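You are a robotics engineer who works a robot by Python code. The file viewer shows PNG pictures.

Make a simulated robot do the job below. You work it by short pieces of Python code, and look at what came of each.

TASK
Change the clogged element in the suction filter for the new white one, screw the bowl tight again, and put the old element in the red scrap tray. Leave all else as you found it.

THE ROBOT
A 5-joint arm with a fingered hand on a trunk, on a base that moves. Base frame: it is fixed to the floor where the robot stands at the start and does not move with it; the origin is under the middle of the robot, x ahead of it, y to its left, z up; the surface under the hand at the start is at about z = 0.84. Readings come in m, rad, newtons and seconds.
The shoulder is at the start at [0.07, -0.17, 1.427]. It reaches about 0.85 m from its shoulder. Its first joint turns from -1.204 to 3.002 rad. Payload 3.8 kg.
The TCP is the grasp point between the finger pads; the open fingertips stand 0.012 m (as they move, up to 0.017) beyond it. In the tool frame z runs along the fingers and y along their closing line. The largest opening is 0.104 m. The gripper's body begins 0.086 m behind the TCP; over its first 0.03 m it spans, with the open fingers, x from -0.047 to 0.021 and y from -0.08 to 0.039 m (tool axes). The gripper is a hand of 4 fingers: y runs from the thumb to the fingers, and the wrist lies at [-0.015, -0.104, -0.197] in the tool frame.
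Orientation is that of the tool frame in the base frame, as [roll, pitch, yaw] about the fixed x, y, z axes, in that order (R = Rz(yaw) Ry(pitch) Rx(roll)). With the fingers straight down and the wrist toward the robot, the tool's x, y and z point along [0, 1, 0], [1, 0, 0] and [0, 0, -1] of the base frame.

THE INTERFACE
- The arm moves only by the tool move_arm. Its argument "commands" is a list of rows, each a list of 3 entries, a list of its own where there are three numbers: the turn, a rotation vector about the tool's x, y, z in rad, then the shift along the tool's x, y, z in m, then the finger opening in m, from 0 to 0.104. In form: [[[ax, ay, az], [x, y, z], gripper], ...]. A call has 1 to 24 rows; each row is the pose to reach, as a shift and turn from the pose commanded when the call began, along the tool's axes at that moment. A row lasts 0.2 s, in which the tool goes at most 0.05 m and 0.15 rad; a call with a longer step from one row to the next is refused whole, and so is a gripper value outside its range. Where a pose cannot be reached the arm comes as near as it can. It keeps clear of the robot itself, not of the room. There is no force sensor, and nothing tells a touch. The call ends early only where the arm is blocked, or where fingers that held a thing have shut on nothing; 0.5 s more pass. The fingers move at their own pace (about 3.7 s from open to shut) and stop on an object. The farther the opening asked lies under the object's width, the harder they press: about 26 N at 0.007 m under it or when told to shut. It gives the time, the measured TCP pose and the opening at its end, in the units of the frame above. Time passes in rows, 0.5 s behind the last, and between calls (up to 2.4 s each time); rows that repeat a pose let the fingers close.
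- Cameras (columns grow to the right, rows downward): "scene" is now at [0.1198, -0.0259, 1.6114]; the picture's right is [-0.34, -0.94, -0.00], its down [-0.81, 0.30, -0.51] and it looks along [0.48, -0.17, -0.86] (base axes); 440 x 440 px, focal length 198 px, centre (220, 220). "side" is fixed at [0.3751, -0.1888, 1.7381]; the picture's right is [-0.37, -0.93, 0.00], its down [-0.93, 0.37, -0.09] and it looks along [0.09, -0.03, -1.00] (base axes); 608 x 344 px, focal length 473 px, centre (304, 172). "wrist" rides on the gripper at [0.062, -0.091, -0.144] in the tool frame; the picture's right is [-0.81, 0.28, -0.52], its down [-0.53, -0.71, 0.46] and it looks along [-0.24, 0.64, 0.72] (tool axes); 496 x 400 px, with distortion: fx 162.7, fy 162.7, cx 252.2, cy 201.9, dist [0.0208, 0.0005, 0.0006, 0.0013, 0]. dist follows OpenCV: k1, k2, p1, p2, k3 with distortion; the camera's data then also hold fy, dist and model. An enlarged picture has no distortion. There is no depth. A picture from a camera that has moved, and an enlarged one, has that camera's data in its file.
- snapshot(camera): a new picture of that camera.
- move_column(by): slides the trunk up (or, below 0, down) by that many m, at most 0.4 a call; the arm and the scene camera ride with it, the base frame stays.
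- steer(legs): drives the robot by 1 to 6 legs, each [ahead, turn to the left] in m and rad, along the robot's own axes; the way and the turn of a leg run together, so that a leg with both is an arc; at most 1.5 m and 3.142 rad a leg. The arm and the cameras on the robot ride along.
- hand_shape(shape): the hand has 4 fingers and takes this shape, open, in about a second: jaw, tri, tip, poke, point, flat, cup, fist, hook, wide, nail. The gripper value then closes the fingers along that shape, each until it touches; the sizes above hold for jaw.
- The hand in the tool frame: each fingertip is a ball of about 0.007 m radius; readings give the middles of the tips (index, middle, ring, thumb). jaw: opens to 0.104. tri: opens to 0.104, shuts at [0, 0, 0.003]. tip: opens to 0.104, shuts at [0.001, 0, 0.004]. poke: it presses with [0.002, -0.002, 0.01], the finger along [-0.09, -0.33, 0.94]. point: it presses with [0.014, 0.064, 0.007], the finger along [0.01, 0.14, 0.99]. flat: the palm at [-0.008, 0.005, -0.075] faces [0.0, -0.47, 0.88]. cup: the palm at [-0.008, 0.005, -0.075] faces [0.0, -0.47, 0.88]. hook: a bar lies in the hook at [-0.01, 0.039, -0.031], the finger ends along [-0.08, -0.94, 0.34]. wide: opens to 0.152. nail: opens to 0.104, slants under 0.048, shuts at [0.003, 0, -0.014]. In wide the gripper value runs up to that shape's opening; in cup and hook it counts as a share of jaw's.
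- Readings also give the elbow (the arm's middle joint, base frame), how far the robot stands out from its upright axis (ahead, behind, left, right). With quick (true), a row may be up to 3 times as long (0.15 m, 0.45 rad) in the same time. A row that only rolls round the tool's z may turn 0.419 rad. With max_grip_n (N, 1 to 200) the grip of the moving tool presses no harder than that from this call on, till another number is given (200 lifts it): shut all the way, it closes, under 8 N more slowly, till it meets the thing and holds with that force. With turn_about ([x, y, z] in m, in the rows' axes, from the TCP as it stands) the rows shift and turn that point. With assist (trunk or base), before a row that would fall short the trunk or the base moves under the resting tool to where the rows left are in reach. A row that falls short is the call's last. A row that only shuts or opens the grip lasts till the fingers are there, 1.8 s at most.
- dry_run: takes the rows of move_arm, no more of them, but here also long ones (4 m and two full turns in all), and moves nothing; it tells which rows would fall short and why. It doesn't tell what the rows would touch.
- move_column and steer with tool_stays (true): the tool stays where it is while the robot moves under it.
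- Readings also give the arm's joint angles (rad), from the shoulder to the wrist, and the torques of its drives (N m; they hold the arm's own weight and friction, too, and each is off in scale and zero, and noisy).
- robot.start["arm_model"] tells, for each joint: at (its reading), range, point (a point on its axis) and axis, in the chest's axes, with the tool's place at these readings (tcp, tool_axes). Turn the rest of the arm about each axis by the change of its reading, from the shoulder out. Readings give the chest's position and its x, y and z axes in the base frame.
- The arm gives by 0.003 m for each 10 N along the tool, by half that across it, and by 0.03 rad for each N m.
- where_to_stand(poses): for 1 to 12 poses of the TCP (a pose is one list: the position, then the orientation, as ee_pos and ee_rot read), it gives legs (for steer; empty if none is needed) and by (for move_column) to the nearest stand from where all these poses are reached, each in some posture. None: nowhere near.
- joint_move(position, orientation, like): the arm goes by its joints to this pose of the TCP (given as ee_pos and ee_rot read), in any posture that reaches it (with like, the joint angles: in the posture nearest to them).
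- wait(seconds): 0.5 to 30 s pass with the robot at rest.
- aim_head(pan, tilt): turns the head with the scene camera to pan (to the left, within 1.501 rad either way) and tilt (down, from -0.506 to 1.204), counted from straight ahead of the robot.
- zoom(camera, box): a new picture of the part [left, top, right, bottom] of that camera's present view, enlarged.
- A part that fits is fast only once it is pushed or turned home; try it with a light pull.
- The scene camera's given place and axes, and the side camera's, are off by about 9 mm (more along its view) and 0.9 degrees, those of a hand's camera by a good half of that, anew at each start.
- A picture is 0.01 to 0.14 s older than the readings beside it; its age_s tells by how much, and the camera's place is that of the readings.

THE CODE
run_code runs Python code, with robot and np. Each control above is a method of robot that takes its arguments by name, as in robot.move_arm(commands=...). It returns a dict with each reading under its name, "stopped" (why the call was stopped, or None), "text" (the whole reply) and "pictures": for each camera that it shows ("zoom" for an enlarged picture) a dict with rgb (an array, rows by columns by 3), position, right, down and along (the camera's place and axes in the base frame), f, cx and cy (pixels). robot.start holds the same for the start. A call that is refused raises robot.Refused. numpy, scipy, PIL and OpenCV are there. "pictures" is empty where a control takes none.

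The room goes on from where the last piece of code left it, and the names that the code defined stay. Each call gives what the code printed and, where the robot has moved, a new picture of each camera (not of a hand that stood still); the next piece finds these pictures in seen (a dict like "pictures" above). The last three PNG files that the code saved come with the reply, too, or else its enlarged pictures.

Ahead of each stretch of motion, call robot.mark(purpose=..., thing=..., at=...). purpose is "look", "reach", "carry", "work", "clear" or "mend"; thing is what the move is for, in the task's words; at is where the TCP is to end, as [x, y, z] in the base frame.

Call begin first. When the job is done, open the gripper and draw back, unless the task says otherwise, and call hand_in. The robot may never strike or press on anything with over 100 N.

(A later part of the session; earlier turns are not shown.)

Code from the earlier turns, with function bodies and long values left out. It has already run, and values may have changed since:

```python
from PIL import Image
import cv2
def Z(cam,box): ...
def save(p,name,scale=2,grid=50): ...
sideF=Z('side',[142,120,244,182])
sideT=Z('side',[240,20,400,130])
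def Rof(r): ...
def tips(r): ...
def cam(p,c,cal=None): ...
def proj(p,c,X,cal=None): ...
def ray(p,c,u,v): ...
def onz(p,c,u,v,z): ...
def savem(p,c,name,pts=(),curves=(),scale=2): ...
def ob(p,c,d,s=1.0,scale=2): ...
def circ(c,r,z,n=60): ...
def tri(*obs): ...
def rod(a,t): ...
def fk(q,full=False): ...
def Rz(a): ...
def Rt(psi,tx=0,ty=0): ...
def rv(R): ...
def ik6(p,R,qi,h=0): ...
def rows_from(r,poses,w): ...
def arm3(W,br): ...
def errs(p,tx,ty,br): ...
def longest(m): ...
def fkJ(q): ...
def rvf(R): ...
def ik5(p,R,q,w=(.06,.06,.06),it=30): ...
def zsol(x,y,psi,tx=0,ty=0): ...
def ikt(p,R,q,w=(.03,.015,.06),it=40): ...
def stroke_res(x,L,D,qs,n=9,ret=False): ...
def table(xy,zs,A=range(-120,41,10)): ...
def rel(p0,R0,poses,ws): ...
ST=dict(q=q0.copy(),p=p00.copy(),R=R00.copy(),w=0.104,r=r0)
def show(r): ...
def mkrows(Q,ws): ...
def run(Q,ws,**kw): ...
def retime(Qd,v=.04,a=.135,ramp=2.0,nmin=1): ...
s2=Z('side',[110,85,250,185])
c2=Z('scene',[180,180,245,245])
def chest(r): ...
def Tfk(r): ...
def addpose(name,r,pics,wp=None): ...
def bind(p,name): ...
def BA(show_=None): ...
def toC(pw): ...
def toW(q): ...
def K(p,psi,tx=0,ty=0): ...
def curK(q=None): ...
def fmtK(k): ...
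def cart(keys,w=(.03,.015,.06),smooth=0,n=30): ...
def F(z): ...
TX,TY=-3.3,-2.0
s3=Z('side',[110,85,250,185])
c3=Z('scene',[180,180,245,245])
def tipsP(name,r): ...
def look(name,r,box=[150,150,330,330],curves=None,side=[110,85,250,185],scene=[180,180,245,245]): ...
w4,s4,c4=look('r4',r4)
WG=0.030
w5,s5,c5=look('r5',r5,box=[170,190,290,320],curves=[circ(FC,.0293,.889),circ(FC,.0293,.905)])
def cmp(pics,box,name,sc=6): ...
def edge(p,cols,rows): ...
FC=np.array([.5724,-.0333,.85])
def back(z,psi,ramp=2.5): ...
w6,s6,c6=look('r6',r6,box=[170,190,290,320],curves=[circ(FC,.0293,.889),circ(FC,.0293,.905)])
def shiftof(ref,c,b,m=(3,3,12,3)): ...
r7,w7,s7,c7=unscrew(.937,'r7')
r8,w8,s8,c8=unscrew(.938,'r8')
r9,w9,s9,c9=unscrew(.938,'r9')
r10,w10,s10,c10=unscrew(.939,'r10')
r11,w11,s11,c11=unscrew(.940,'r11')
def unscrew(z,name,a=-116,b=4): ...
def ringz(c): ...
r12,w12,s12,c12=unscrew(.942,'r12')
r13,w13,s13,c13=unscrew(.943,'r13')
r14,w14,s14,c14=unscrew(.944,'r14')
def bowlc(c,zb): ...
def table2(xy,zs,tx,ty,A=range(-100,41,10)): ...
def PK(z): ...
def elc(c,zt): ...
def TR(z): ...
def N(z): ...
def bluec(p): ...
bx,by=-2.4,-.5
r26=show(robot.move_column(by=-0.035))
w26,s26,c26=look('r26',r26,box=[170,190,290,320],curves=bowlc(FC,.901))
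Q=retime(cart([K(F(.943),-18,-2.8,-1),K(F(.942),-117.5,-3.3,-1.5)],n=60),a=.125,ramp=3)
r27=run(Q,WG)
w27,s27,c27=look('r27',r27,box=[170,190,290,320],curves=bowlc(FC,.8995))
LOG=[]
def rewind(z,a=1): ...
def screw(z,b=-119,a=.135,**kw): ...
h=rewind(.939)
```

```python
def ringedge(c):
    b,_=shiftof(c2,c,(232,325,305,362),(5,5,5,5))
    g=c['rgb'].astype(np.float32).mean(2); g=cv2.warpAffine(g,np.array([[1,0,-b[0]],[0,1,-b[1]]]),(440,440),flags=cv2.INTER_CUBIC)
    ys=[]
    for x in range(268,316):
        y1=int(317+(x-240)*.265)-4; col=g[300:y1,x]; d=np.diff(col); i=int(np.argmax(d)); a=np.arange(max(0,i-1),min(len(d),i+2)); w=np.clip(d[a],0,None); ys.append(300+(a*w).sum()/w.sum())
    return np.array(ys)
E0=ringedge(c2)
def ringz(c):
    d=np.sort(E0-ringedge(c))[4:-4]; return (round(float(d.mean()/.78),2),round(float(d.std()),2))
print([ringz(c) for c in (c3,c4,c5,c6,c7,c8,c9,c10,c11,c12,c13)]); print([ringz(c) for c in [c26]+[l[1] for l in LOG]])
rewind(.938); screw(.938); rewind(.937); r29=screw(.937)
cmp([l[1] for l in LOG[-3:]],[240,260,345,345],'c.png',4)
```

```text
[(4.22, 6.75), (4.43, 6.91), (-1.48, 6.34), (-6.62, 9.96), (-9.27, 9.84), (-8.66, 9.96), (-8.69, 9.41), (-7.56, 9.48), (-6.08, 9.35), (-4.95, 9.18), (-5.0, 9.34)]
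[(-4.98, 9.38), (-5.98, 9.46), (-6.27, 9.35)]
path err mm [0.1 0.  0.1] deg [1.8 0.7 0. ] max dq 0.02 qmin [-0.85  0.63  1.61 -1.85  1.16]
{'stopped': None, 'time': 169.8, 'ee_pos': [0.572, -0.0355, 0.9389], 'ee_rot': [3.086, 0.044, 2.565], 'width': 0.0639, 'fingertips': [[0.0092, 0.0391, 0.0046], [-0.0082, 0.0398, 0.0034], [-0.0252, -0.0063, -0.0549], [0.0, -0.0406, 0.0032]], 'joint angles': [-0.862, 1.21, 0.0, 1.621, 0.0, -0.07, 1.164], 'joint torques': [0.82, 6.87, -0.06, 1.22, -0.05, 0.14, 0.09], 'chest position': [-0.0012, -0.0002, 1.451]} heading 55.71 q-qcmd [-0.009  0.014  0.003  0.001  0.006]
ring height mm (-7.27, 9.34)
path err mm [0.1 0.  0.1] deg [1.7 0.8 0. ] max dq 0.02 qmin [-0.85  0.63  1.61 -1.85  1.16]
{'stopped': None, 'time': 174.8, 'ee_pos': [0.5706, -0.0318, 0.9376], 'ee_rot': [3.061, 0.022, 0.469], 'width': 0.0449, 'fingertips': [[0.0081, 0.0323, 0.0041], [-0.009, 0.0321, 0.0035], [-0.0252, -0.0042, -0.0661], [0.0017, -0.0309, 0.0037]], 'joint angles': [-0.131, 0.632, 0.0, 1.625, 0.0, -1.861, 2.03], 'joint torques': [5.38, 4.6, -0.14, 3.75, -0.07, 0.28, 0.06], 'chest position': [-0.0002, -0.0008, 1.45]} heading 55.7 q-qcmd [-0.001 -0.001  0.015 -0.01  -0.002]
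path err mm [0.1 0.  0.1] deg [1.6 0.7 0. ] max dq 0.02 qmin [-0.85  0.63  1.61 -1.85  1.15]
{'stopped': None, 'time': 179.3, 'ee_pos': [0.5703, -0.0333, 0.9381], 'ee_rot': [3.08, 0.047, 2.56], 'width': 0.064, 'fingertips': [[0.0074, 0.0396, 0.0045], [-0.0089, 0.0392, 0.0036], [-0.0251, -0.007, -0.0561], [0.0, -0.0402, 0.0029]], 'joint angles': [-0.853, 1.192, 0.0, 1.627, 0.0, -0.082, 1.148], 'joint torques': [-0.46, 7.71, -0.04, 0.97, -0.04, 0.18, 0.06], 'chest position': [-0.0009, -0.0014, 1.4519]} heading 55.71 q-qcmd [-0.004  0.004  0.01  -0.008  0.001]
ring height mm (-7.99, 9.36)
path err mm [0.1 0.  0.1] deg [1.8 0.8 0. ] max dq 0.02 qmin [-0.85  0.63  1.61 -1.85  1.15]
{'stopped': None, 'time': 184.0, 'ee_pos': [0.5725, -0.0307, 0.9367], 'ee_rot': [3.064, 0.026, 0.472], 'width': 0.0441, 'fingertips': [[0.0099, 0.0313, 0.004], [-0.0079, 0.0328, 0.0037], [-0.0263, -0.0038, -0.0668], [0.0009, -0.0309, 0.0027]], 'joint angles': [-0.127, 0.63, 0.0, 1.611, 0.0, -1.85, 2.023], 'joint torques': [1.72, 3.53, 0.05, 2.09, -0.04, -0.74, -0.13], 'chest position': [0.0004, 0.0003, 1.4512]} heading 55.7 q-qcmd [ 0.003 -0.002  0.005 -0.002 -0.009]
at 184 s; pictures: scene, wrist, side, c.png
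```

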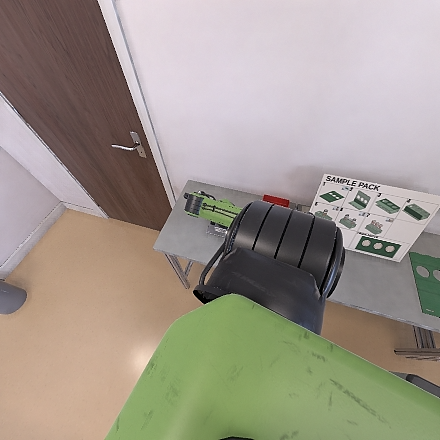

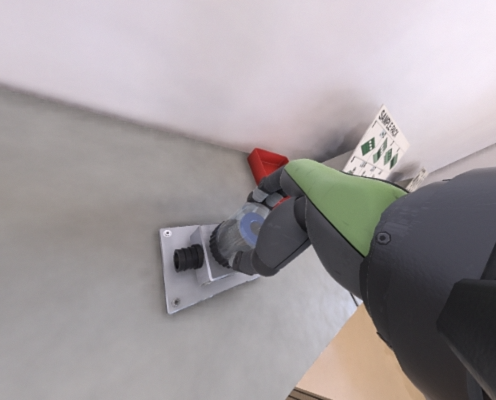

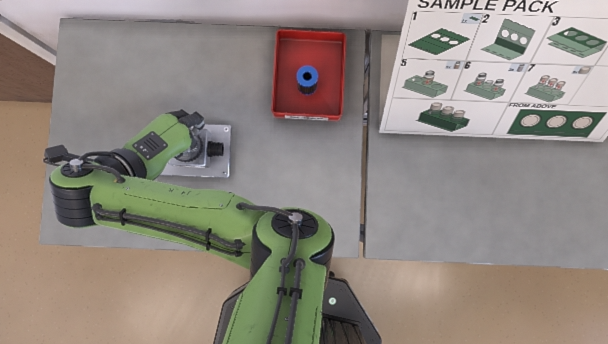

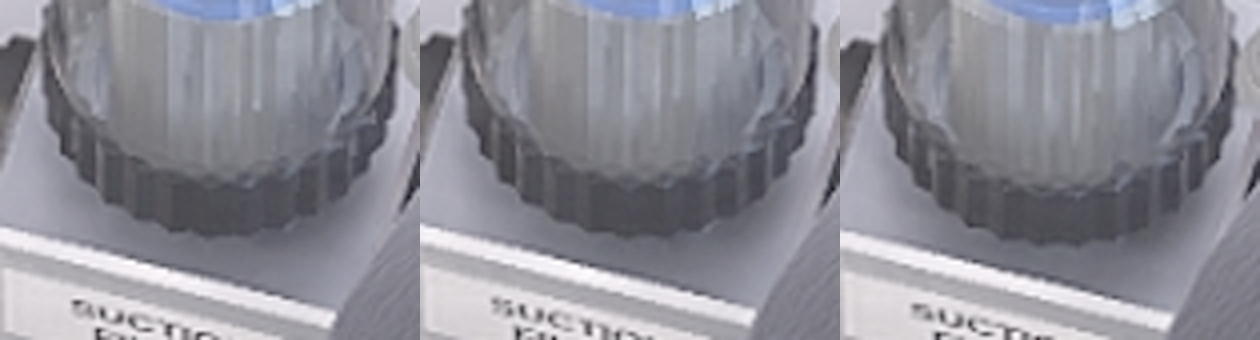

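```python
cv_=proj(c2,'scene',circ(FC,.029,.889,720)); cv_=cv_[cv_[:,1]>cv_[:,1].mean()+8]; cv_=cv_[np.argsort(cv_[:,0])]
def ringprof(c):
    b,_=shiftof(c2,c,(232,325,305,362),(5,5,5,5))
    g=c['rgb'].astype(np.float32).mean(2); xs=np.arange(268,314,.5); ys=np.interp(xs,cv_[:,0],cv_[:,1]); ts=np.arange(-13,2.01,.1)
    m=cv2.remap(g,np.tile(xs+b[0],(len(ts),1)).astype(np.float32),(ys[None]+ts[:,None]+b[1]).astype(np.float32),cv2.INTER_CUBIC).mean(1)
    i0=np.argmin(m); d=np.convolve(np.gradient(m),np.ones(7)/7,'same'); d[:i0]=0; return ts[np.argmax(d)]
T0=ringprof(c2)
def ringz(c): return (round(float((T0-ringprof(c))/.78),2),)
print(T0,[ringz(c)[0] for c in (c3,c4,c5,c6,c7,c8,c9,c10,c11,c12,c13)]); c29=Z('scene',[180,180,245,245]); print([ringz(c)[0] for c in [c26]+[l[1] for l in LOG]+[c29]])
```

```text
-0.7000000000000437 [0.0, 0.0, 1.15, 2.18, 2.82, 3.72, 4.74, 5.9, 6.92, 7.69, 9.36]
[9.49, 7.69, 6.92, 5.9, 5.0, 3.72]
at 184 s; pictures: 246_zoom.png
```

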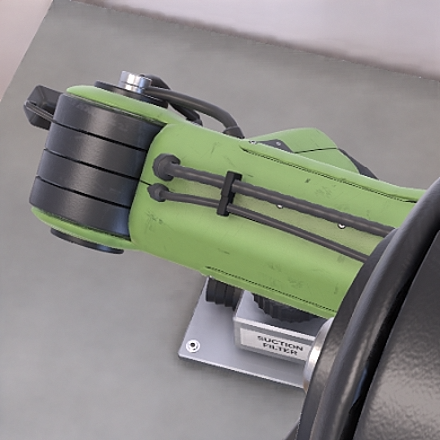

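```python
for z in (.936,.935,.935):
    rewind(z,0); r30=screw(z,-120); c30=Z('scene',[180,180,245,245]); print('after',ringz(c30))
    if r30['stopped']: break
w30,s30,c30=look('r30',r30,box=[170,190,290,320],curves=bowlc(FC,.889)[:2]); cmp([c4,c30],[240,260,345,345],'c.png',5); cmp([s4,s30],[280,180,390,285],'b.png',5)
```

```text
path err mm [0.1 0.  0.1] deg [1.5 0.7 0. ] max dq 0.019 qmin [-0.84  0.63  1.61 -1.85  1.15]
{'stopped': None, 'time': 188.9, 'ee_pos': [0.5702, -0.0319, 0.9357], 'ee_rot': [3.082, 0.05, 2.546], 'width': 0.0648, 'fingertips': [[0.0085, 0.039, 0.0037], [-0.0083, 0.0383, 0.004], [-0.0254, -0.0064, -0.0563], [0.0003, -0.041, 0.0031]], 'joint angles': [-0.85, 1.187, 0.0, 1.632, 0.0, -0.098, 1.152], 'joint torques': [0.73, 7.05, -0.39, 0.84, -0.04, 0.25, 0.04], 'chest position': [0.0006, -0.001, 1.4504]} heading 55.71 q-qcmd [-0.006  0.007  0.012 -0.008 -0.   ]
ring height mm (3.72,)
path err mm [0.1 0.  0.1] deg [1.6 0.8 0. ] max dq 0.02 qmin [-0.84  0.63  1.6  -1.85  1.15]
{'stopped': None, 'time': 193.8, 'ee_pos': [0.5737, -0.0316, 0.9347], 'ee_rot': [3.062, 0.027, 0.45], 'width': 0.0442, 'fingertips': [[0.01, 0.0314, 0.0047], [-0.0094, 0.0321, 0.0047], [-0.0249, -0.0036, -0.0668], [0.001, -0.032, 0.0026]], 'joint angles': [-0.117, 0.627, 0.0, 1.602, 0.0, -1.864, 2.035], 'joint torques': [2.51, 3.28, -0.17, 3.05, 0.0, -0.72, -0.17], 'chest position': [0.0017, -0.0009, 1.4508]} heading 55.69 q-qcmd [ 0.005 -0.001  0.006 -0.011 -0.007]
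after (2.82,)
path err mm [0.1 0.  0. ] deg [1.4 0.9 0. ] max dq 0.019 qmin [-0.84  0.63  1.6  -1.85  1.14]
{'stopped': None, 'time': 198.7, 'ee_pos': [0.5713, -0.034, 0.9342], 'ee_rot': [3.082, 0.051, 2.545], 'width': 0.0642, 'fingertips': [[0.0085, 0.039, 0.0043], [-0.0078, 0.0384, 0.0051], [-0.0252, -0.0076, -0.0558], [0.0001, -0.0404, 0.0027]], 'joint angles': [-0.846, 1.18, 0.0, 1.627, 0.0, -0.096, 1.145], 'joint torques': [-0.39, 7.73, -0.32, 0.89, -0.03, 0.24, 0.09], 'chest position': [-0.0001, -0.0013, 1.4509]} heading 55.71 q-qcmd [-0.007  0.008  0.008 -0.004  0.003]
ring height mm (2.95,)
path err mm [0.1 0.  0.1] deg [1.7 0.8 0. ] max dq 0.02 qmin [-0.84  0.63  1.59 -1.85  1.14]
{'stopped': None, 'time': 203.4, 'ee_pos': [0.5716, -0.0317, 0.9333], 'ee_rot': [3.063, 0.03, 0.451], 'width': 0.0438, 'fingertips': [[0.0086, 0.0331, 0.0048], [-0.0096, 0.0332, 0.0043], [-0.0255, -0.0032, -0.0661], [-0.0002, -0.0321, 0.0031]], 'joint angles': [-0.115, 0.623, 0.0, 1.595, 0.0, -1.859, 2.032], 'joint torques': [2.2, 4.18, -0.11, 2.48, -0.02, -0.43, -0.08], 'chest position': [0.0005, -0.0005, 1.4512]} heading 55.69 q-qcmd [ 0.007 -0.004  0.002 -0.009 -0.01 ]
after (2.05,)
path err mm [0.1 0.  0. ] deg [1.4 0.9 0. ] max dq 0.019 qmin [-0.84  0.63  1.59 -1.85  1.14]
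{'stopped': None, 'time': 208.1, 'ee_pos': [0.5721, -0.033, 0.9355], 'ee_rot': [3.079, 0.054, 2.544], 'width': 0.0648, 'fingertips': [[0.0087, 0.0388, 0.005], [-0.0085, 0.0392, 0.0043], [-0.0254, -0.0059, -0.0547], [-0.0002, -0.0407, 0.0031]], 'joint angles': [-0.843, 1.176, 0.0, 1.627, 0.0, -0.101, 1.14], 'joint torques': [0.6, 7.13, -0.15, 1.25, -0.02, 0.24, 0.02], 'chest position': [0.0, -0.0002, 1.4508]} heading 55.71 q-qcmd [-0.004  0.004  0.008 -0.009 -0.002]
ring height mm (1.92,)
path err mm [0.1 0.  0.1] deg [1.7 0.8 0. ] max dq 0.02 qmin [-0.84  0.63  1.59 -1.85  1.14]
{'stopped': None, 'time': 213.0, 'ee_pos': [0.5718, -0.0313, 0.934], 'ee_rot': [3.064, 0.026, 0.457], 'width': 0.043, 'fingertips': [[0.0092, 0.0317, 0.0044], [-0.0081, 0.0323, 0.0049], [-0.0253, -0.0029, -0.0669], [-0.0002, -0.0321, 0.0032]], 'joint angles': [-0.12, 0.627, 0.0, 1.599, 0.0, -1.854, 2.035], 'joint torques': [3.38, 4.7, -0.13, 2.66, -0.04, -0.5, -0.07], 'chest position': [0.0002, -0.0006, 1.4524]} heading 55.69 q-qcmd [ 0.002  0.     0.006 -0.004 -0.007]
after (1.15,)
r30 pose [ 0.5723 -0.0317  0.935 ] K(meas) [   0.5723   -0.0314    0.9347 -119.6      -4.6      -1.4   ] K(cmd) [   0.5724   -0.0333    0.933  -119.9      -4.7      -1.3   ]
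at 213 s; pictures: scene, wrist, side, a.png, c.png, b.png
```

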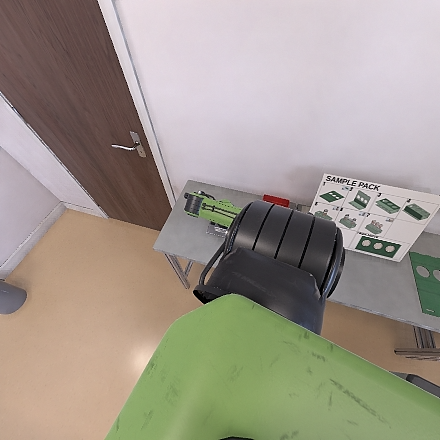

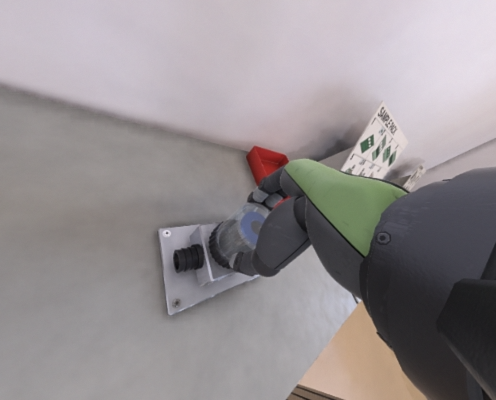

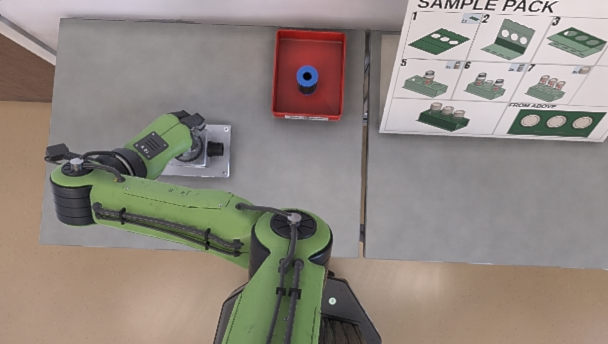

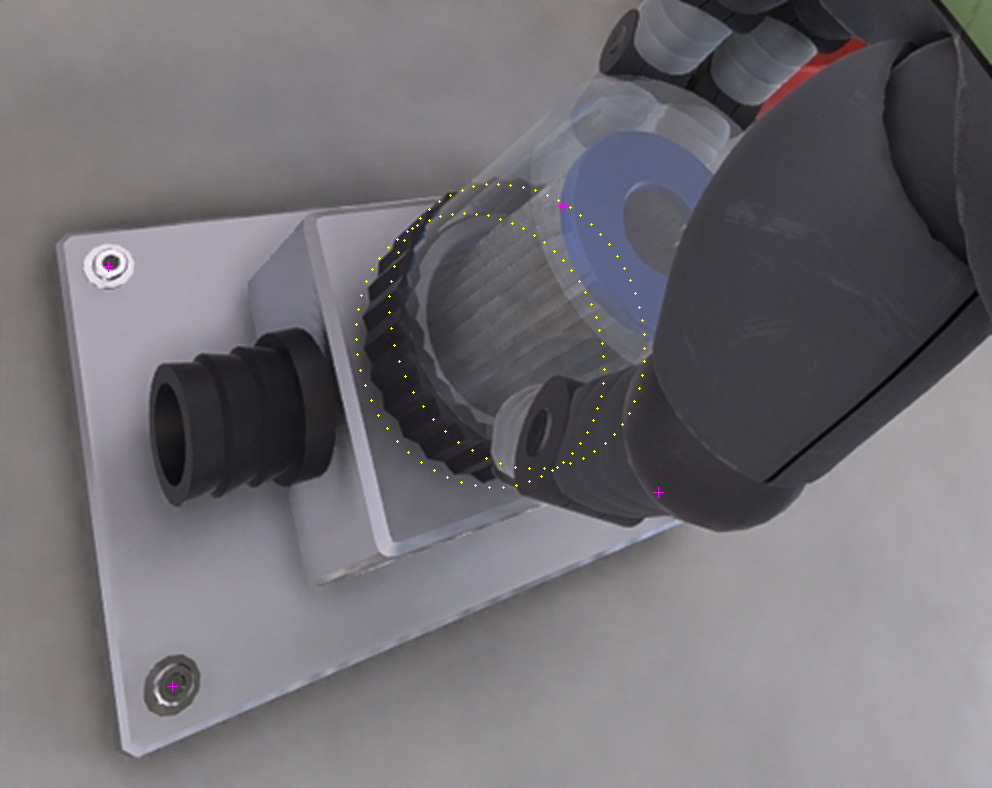

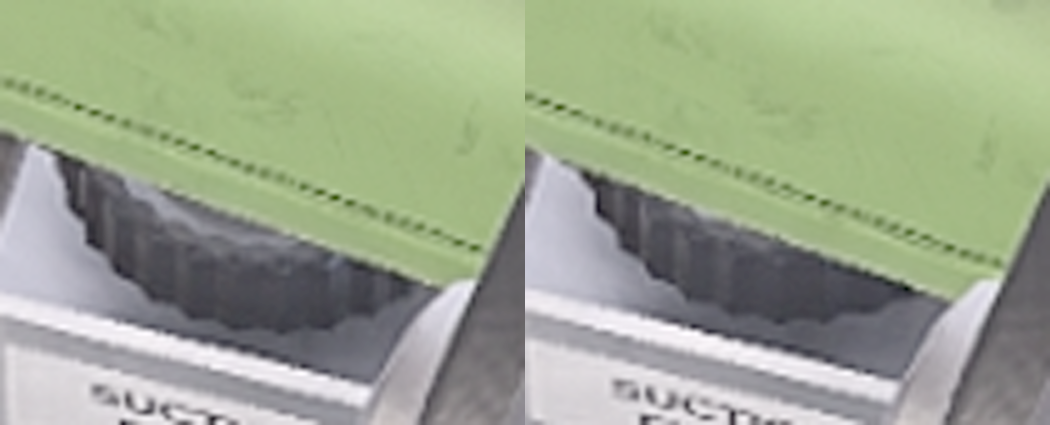

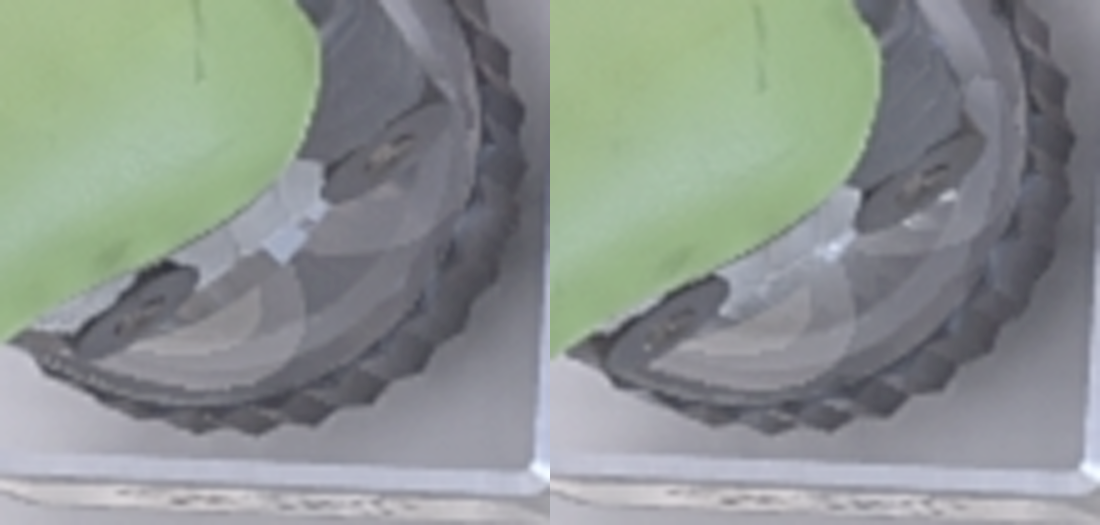

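```python
rewind(.935,2)
robot.mark(purpose='work',thing='screw the bowl tight',at=F(.934).tolist())
Q=retime(cart([K(F(.934),-120,TX,TY)],n=120),a=.125,ramp=5)
r31=run([ST['q']]+Q,WG)
w31,s31,c31=look('r31',r31,box=[170,190,290,320],curves=bowlc(FC,.889)[:2]); print(ringz(c31)); cmp([c4,c31],[240,260,345,345],'c.png',5); cmp([s30,s31],[280,180,390,285],'b.png',5)
def phase(s,c='side',z=.889,a0=-150,a1=-95):
    an=np.radians(np.arange(a0,a1,.25)); g=s['rgb'].astype(np.float32).mean(2); v=0
    for r in (.0283,.0287,.0291):
        u=proj(s,c,np.c_[FC[0]+r*np.cos(an),FC[1]+r*np.sin(an),np.full(len(an),z)]).astype(np.float32)-.5; v=v+cv2.remap(g,u[None,:,0],u[None,:,1],cv2.INTER_LINEAR)[0]
    v=v-np.polyval(np.polyfit(an,v,2),an); v*=np.hanning(len(v)); Ns=np.arange(24,40); A=np.array([(v*np.exp(-1j*n*an)).sum() for n in Ns])
    return int(Ns[np.argmax(abs(A))]),round(float(-np.degrees(np.angle(A[Ns==30][0]))/30%12),1)
print([phase(s,a0=-200,a1=-100) for s in (s2,s3,s4,s30,s31)])
```

```text
path err mm [0.1 0.  0.1] deg [1.4 1.5 0.1] max dq 0.02 qmin [-0.84  0.63  1.59 -1.85  1.11]
{'stopped': None, 'time': 217.9, 'ee_pos': [0.5713, -0.0321, 0.9359], 'ee_rot': [3.073, 0.062, 2.579], 'width': 0.0643, 'fingertips': [[0.008, 0.0383, 0.0037], [-0.0094, 0.0391, 0.0038], [-0.0247, -0.0078, -0.0566], [0.0001, -0.0398, 0.0027]], 'joint angles': [-0.846, 1.18, 0.0, 1.623, 0.0, -0.079, 1.112], 'joint torques': [0.19, 7.77, -0.12, 1.01, -0.01, 0.24, 0.08], 'chest position': [0.001, 0.0005, 1.4508]} heading 55.71 q-qcmd [-0.007  0.008  0.011 -0.01   0.002]
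ring height mm (1.03,)
path err mm [0.1 0.  0.1] deg [1.9 1.  0.1] max dq 0.021 qmin [-0.84  0.63  1.6  -1.85  1.11]
{'stopped': None, 'time': 223.8, 'ee_pos': [0.5746, -0.0312, 0.9352], 'ee_rot': [3.062, 0.028, 0.46], 'width': 0.0431, 'fingertips': [[0.0107, 0.031, 0.0046], [-0.0072, 0.0328, 0.0042], [-0.0255, -0.0039, -0.0662], [-0.0033, -0.032, 0.0032]], 'joint angles': [-0.12, 0.63, 0.0, 1.602, 0.0, -1.854, 2.03], 'joint torques': [2.77, 4.87, -0.17, 2.29, -0.03, -1.01, 0.14], 'chest position': [0.0019, 0.0, 1.4515]} heading 55.71 q-qcmd [ 0.002  0.002  0.006 -0.001 -0.012]
r31 pose [ 0.5749 -0.0313  0.9357] K(meas) [   0.5734   -0.0312    0.9361 -119.2      -4.7      -1.4   ] K(cmd) [   0.5724   -0.0333    0.934  -119.9      -4.8      -1.2   ]
(0.0,)
[(30, 0.6), (30, 0.7), (30, 0.7), (30, 5.4), (30, 9.9)]
at 224 s; pictures: scene, wrist, side, a.png, c.png, b.png
```

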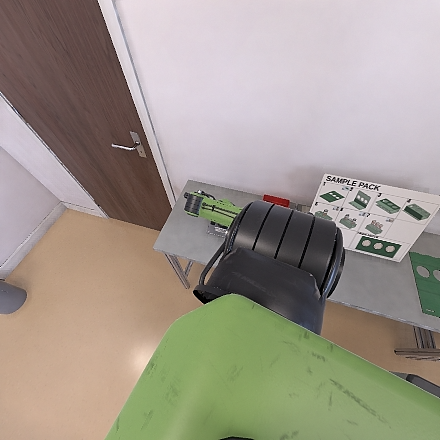

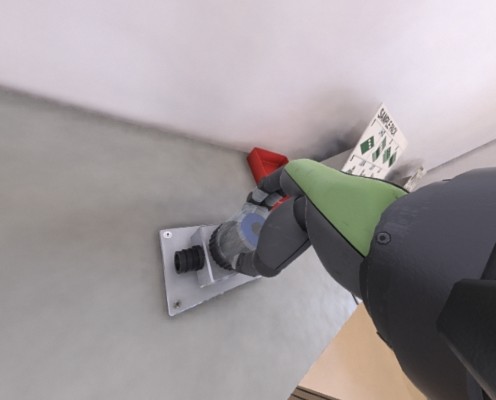

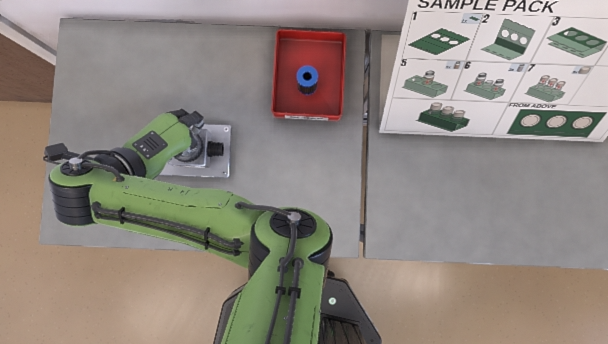

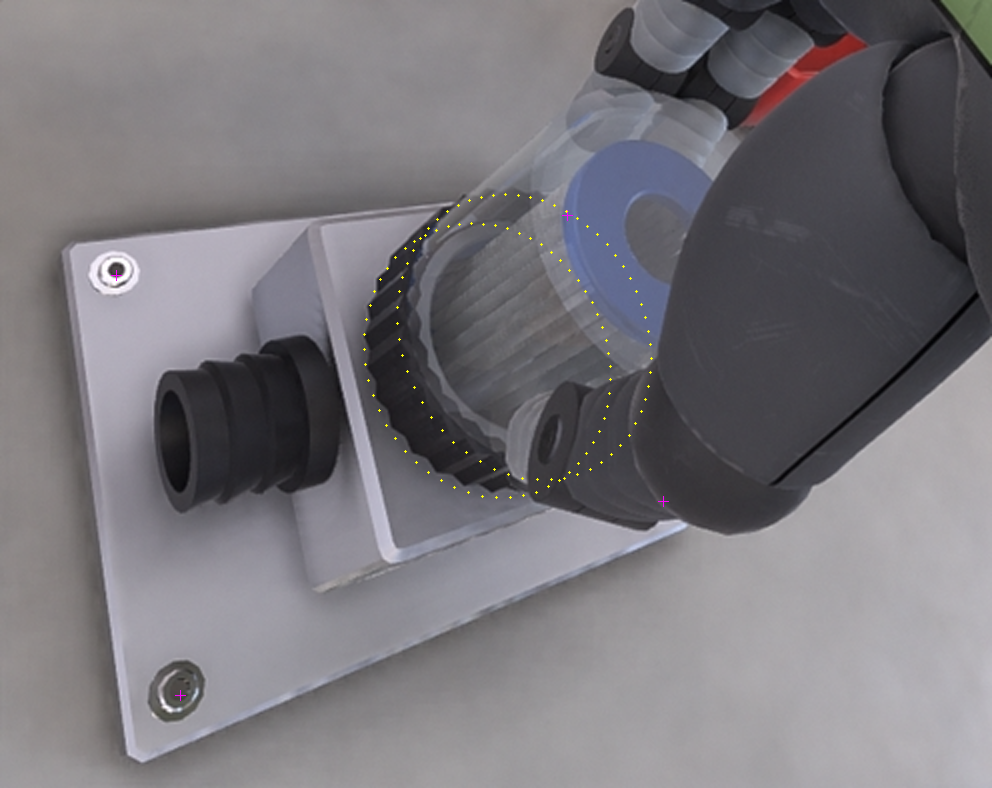

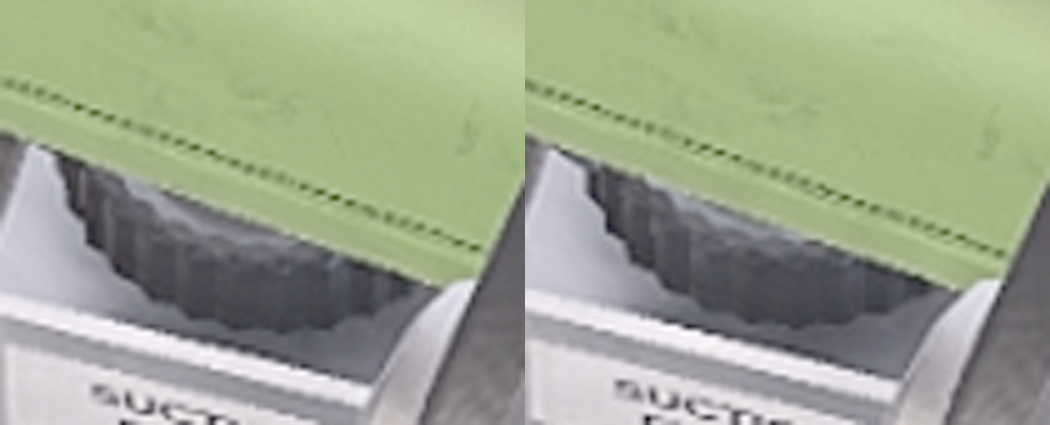

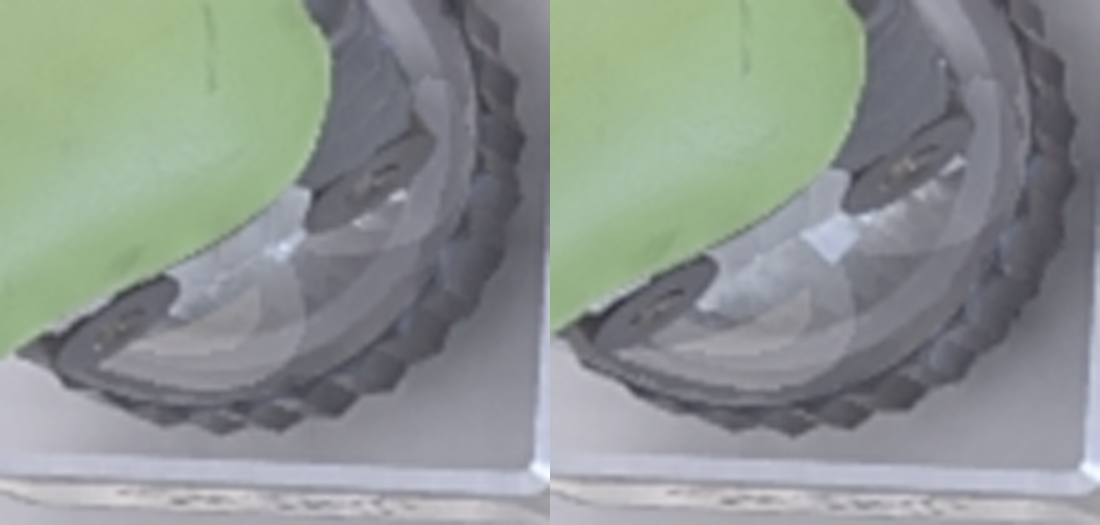

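```python
Q=retime(cart([K(F(.934),-129,TX,TY)],n=30),a=.05,ramp=1.5)
r32=run(Q,WG)
w32,s32,c32=look('r32',r32,box=[170,190,290,320],curves=bowlc(FC,.889)[:2]); print(ringz(c32)); cmp([s31,s32],[280,180,390,285],'b.png',5)
print([phase(s,a0=-200,a1=-100) for s in (s4,s31,s32)])
```

```text
path err mm [0.1 0.  0. ] deg [2.5 2.  0.1] max dq 0.004 qmin [-0.12  0.61  1.53 -1.92  2.04]
{'stopped': None, 'time': 225.3, 'ee_pos': [0.5722, -0.0306, 0.9353], 'ee_rot': [3.048, 0.005, 0.317], 'width': 0.043, 'fingertips': [[0.0103, 0.0319, 0.0039], [-0.0084, 0.0345, 0.0036], [-0.0255, -0.0039, -0.0662], [-0.0017, -0.0326, 0.0032]], 'joint angles': [-0.07, 0.609, 0.0, 1.55, 0.0, -1.92, 2.129], 'joint torques': [2.62, 3.3, -0.01, 2.39, -0.02, -1.22, 0.15], 'chest position': [0.0023, -0.0005, 1.4515]} heading 55.71 q-qcmd [-0.005  0.002  0.016  0.001 -0.018]
r32 pose [ 0.5728 -0.031   0.9352] K(meas) [   0.5719   -0.0308    0.936  -127.6      -5.5      -0.2   ] K(cmd) [   0.5724   -0.0332    0.934  -128.9      -5.8       0.    ]
(0.13,)
[(30, 0.7), (30, 9.9), (30, 0.7)]
at 225 s; pictures: scene, wrist, side, a.png, c.png, b.png
```

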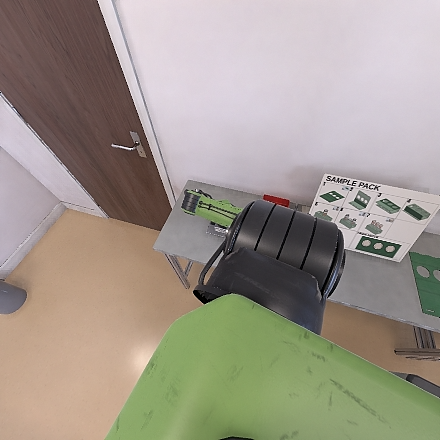

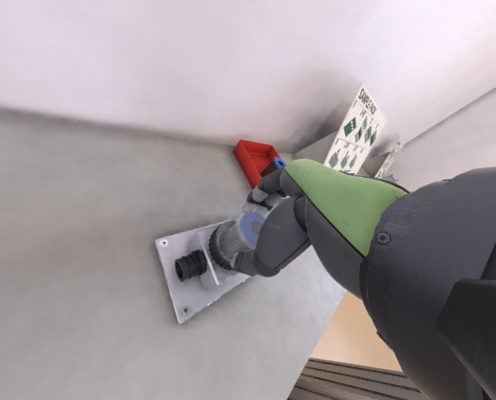

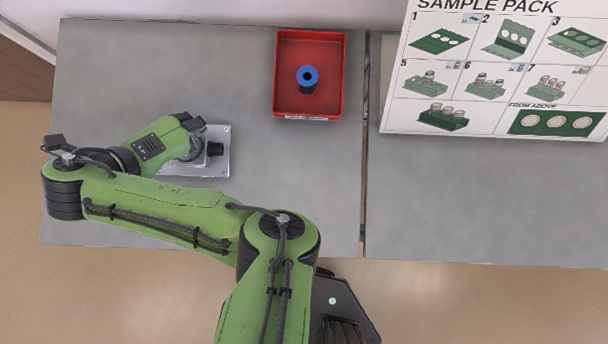

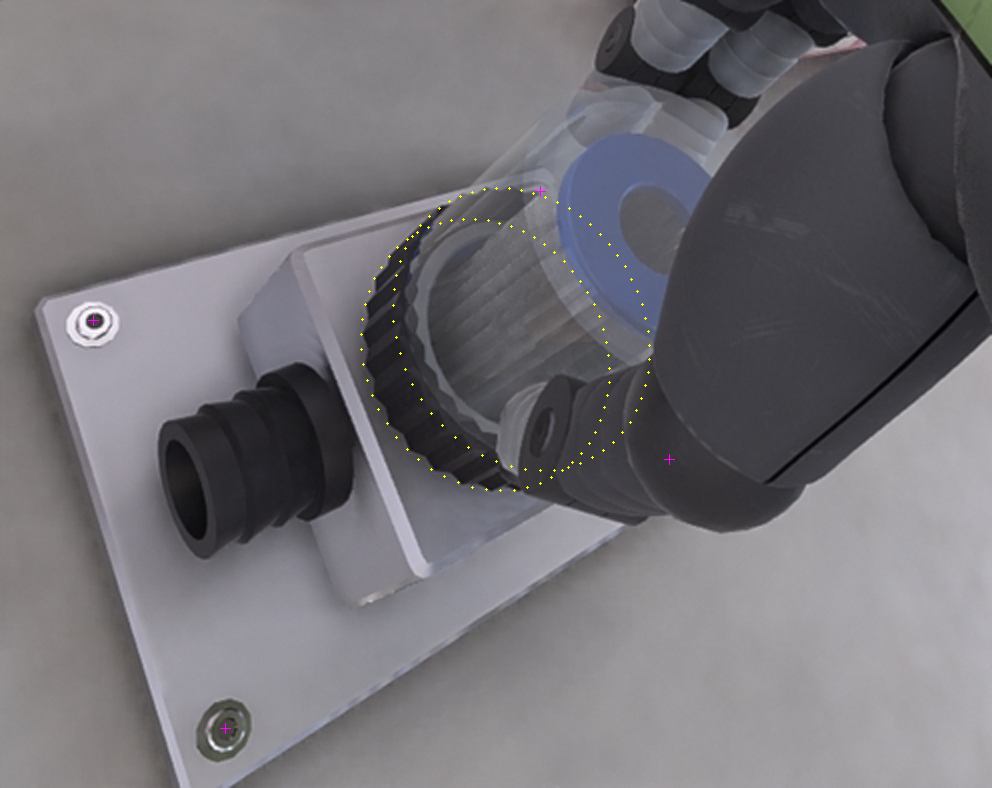

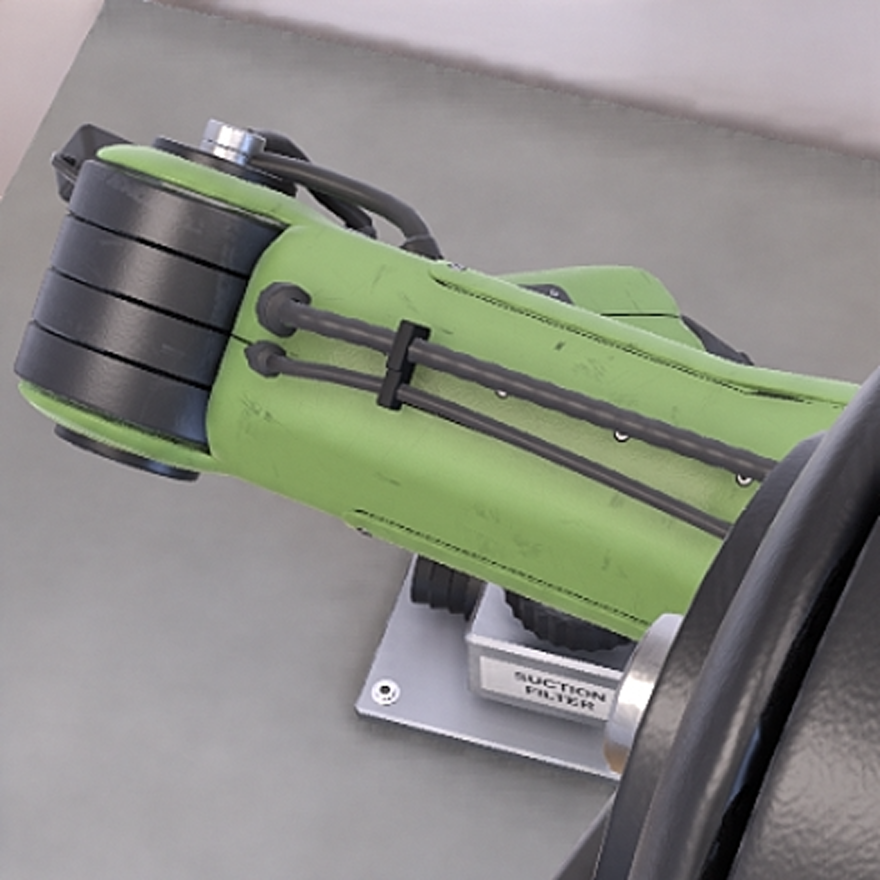

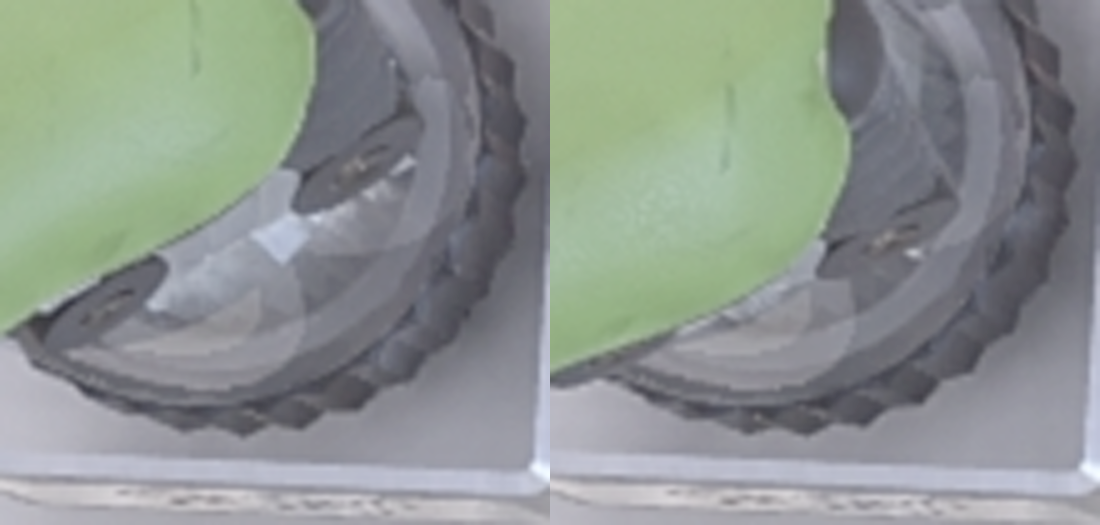

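```python
robot.mark(purpose='reach',thing='bowl (new grip to snug it)',at=F(.935).tolist())
back(.935,-88,ramp=1.5); s33=Z('side',[110,85,250,185])
robot.mark(purpose='work',thing='screw the bowl tight',at=F(.935).tolist())
Q=retime(cart([K(F(.935),-106,TX,TY)],n=30),a=.06,ramp=1.5)
r34=run([ST['q']]+Q,WG)
w34,s34,c34=look('r34',r34,box=[170,190,290,320],curves=bowlc(FC,.889)[:2]); print(ringz(c34)); cmp([s33,s34],[280,180,390,285],'b.png',5)
print([phase(s,a0=-200,a1=-100) for s in (s4,s32,s33,s34)],[phase(s,a0=-150,a1=-80) for s in (s4,s32,s33,s34)])
```

```text
path err mm [0. 0. 0.] deg [0.7 0.3 0. ] max dq 0.004 qmin [-0.36  0.61  1.53 -1.92  1.76]
{'stopped': None, 'time': 228.0, 'ee_pos': [0.5723, -0.0326, 0.9359], 'ee_rot': [3.085, 0.037, 1.006], 'width': 0.0641, 'fingertips': [[0.0089, 0.0385, 0.0041], [-0.0085, 0.0389, 0.004], [-0.025, -0.0067, -0.0562], [0.0001, -0.0398, 0.0028]], 'joint angles': [-0.36, 0.735, 0.0, 1.787, 0.0, -1.52, 1.759], 'joint torques': [2.53, 7.47, 0.01, 2.64, -0.03, -0.14, 0.07], 'chest position': [0.0006, 0.0, 1.4508]} heading 55.71 q-qcmd [-0.002  0.001  0.006 -0.004 -0.001]
path err mm [0. 0. 0.] deg [0.4 0.1 0. ] max dq 0.008 qmin [-0.36  0.67  1.69 -1.72  1.76]
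{'stopped': None, 'time': 230.7, 'ee_pos': [0.575, -0.0304, 0.9358], 'ee_rot': [3.08, 0.039, 0.73], 'width': 0.0413, 'fingertips': [[0.0104, 0.0296, 0.0041], [-0.0076, 0.0335, 0.0038], [-0.0256, -0.0044, -0.0658], [-0.0081, -0.0327, 0.0022]], 'joint angles': [-0.234, 0.675, 0.0, 1.705, 0.0, -1.709, 1.88], 'joint torques': [-0.15, 7.26, -0.13, 2.0, -0.04, -1.73, 0.45], 'chest position': [0.0017, 0.0009, 1.4513]} heading 55.73 q-qcmd [-0.012  0.007  0.014  0.016 -0.025]
r34 pose [ 0.5742 -0.031   0.9359] K(meas) [   0.5723   -0.0325    0.9362 -103.8      -3.6      -2.2   ] K(cmd) [   0.5724   -0.0333    0.935  -106.       -3.7      -1.9   ]
(0.13,)
[(30, 0.7), (30, 0.7), (29, 1.4), (30, 1.1)] [(30, 12.0), (30, 0.1), (30, 11.9), (30, 12.0)]
at 231 s; pictures: scene, wrist, side, a.png, c.png, b.png
```

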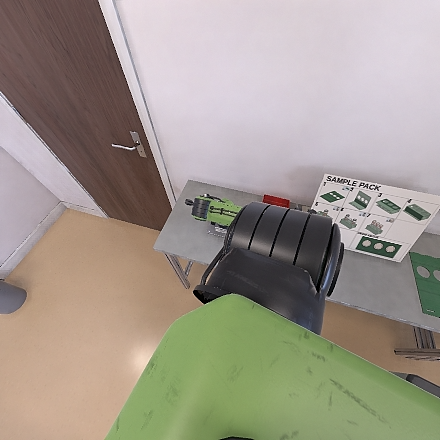

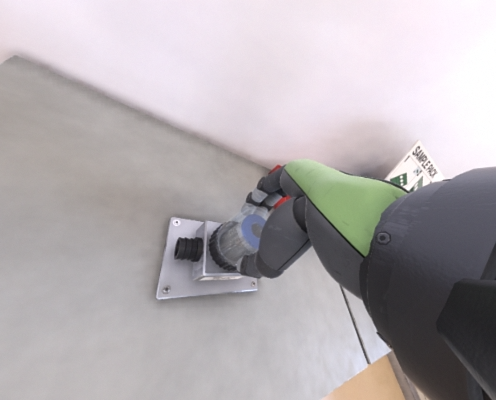

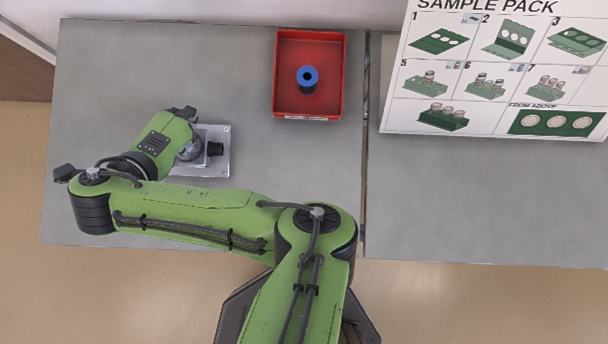

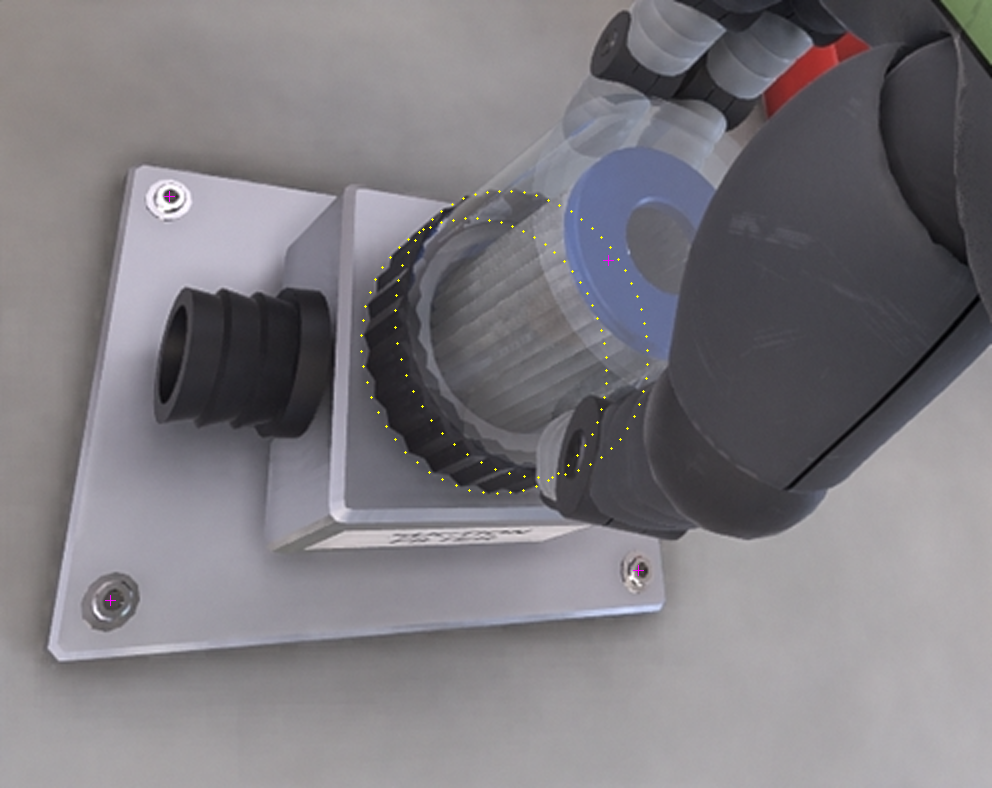

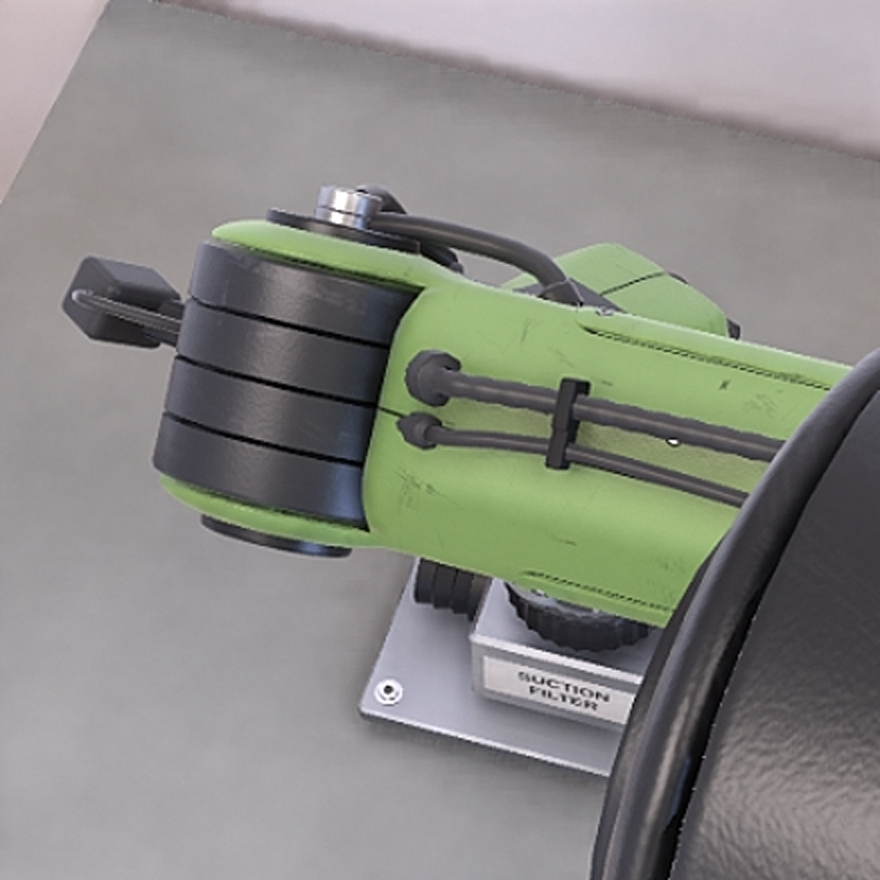

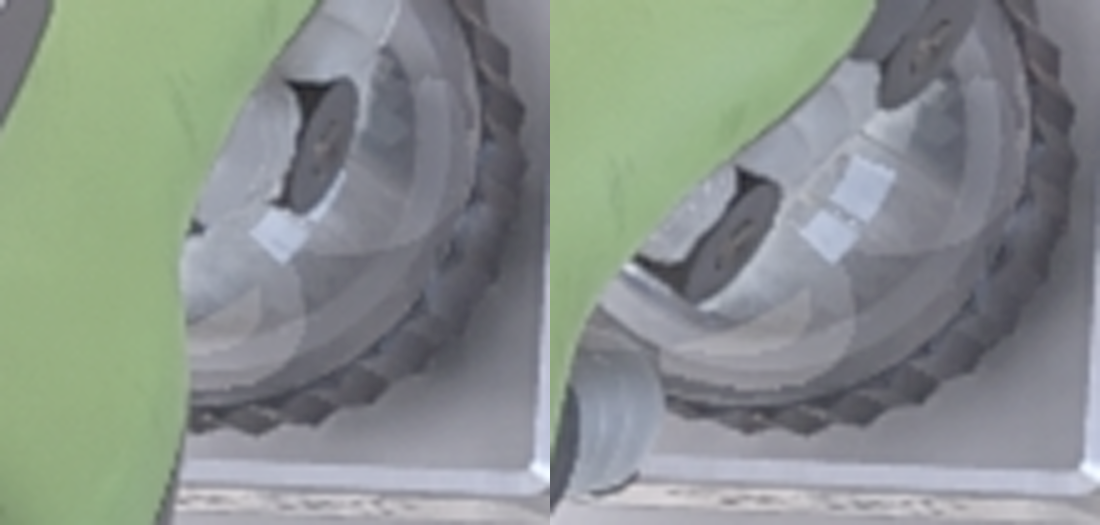

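```python
END=np.array([.44,0.0,1.03])
Qd=cart([K(F(.985),-95,-6,0),K(.6*F(1.005)+.4*np.r_[END[:2],1.005],-85,-6,0),K(END,-70,-3,0)],smooth=100)
Q=retime(Qd,v=.028,a=.13,ramp=2.5)
for q in Q: print(fmtK(curK(q)),q.round(2))
assert all(curK(q)[2]>.98 for q in Q if np.linalg.norm(curK(q)[:2]-FC[:2])>.006)
robot.mark(purpose='clear',thing='bowl of the suction filter',at=END.tolist())
r35=run([ST['q']]+Q,np.r_[.074,np.linspace(.08,.104,len(Q))])
sE=Z('side',[142,120,244,182]); cE=Z('scene',[180,180,245,245]); wE=Z('wrist',[130,140,400,340]); sT=Z('side',[240,20,400,130])
Image.fromarray(np.concatenate([np.concatenate([sideF['rgb'],sE['rgb']],1),np.concatenate([sideT['rgb'],sT['rgb']],1)],0)).save('a.png'); save(cE,'b.png',grid=0); save(wE,'c.png',grid=0)
print(phase(sideF,a0=-200,a1=-80),phase(sE,a0=-200,a1=-80))
```

```text
path err mm [0.  0.1 0.1] deg [3.9 0.4 0. ] max dq 0.009 qmin [-0.66  0.67  1.69 -1.74  1.76]
[   0.5724   -0.0333    0.94   -104.9      -4.       -1.7   ] [-0.23  0.68  1.72 -1.73  1.9 ]
[   0.5724   -0.0333    0.9551 -101.6      -5.1      -1.1   ] [-0.27  0.71  1.79 -1.73  1.89]
[  0.5695  -0.0325   0.9786 -96.1     -6.8     -0.3   ] [-0.34  0.77  1.9  -1.73  1.88]
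[  0.5503  -0.0277   0.9931 -90.9     -6.7     -0.    ] [-0.42  0.8   2.02 -1.74  1.88]
[  0.5274  -0.022    1.0018 -86.5     -5.5      0.    ] [-0.48  0.82  2.12 -1.74  1.87]
[  0.5042  -0.0162   1.0097 -82.1     -4.1      0.    ] [-0.53  0.82  2.22 -1.74  1.85]
[  0.4809  -0.0103   1.0172 -77.7     -2.4      0.1   ] [-0.58  0.83  2.3  -1.73  1.83]
[  0.4588  -0.0048   1.0242 -73.5     -0.6      0.2   ] [-0.63  0.83  2.37 -1.72  1.8 ]
[  0.4448  -0.0012   1.0286 -70.8      0.5      0.4   ] [-0.65  0.82  2.42 -1.72  1.77]
[  0.4401  -0.0001   1.0301 -69.9      0.9      0.4   ] [-0.66  0.82  2.43 -1.71  1.76]
{'stopped': None, 'time': 234.2, 'ee_pos': [0.4388, -0.0013, 1.0315], 'ee_rot': [-3.123, -0.006, 1.324], 'width': 0.1018, 'fingertips': [[0.0087, 0.0573, 0.0029], [-0.0078, 0.0588, 0.0036], [-0.0253, -0.0075, -0.0557], [-0.0004, -0.0588, 0.0019]], 'joint angles': [-0.66, 0.822, 0.0, 2.438, 0.0, -1.719, 1.761], 'joint torques': [-0.6, 5.27, -0.02, 2.98, -0.01, -0.04, 0.02], 'chest position': [0.0004, -0.0, 1.4507]} heading 55.71 q-qcmd [-0.003  0.002  0.006 -0.005 -0.001]
(30, 0.3) (30, 0.4)
at 234 s; pictures: scene, wrist, side, a.png, b.png, c.png
```

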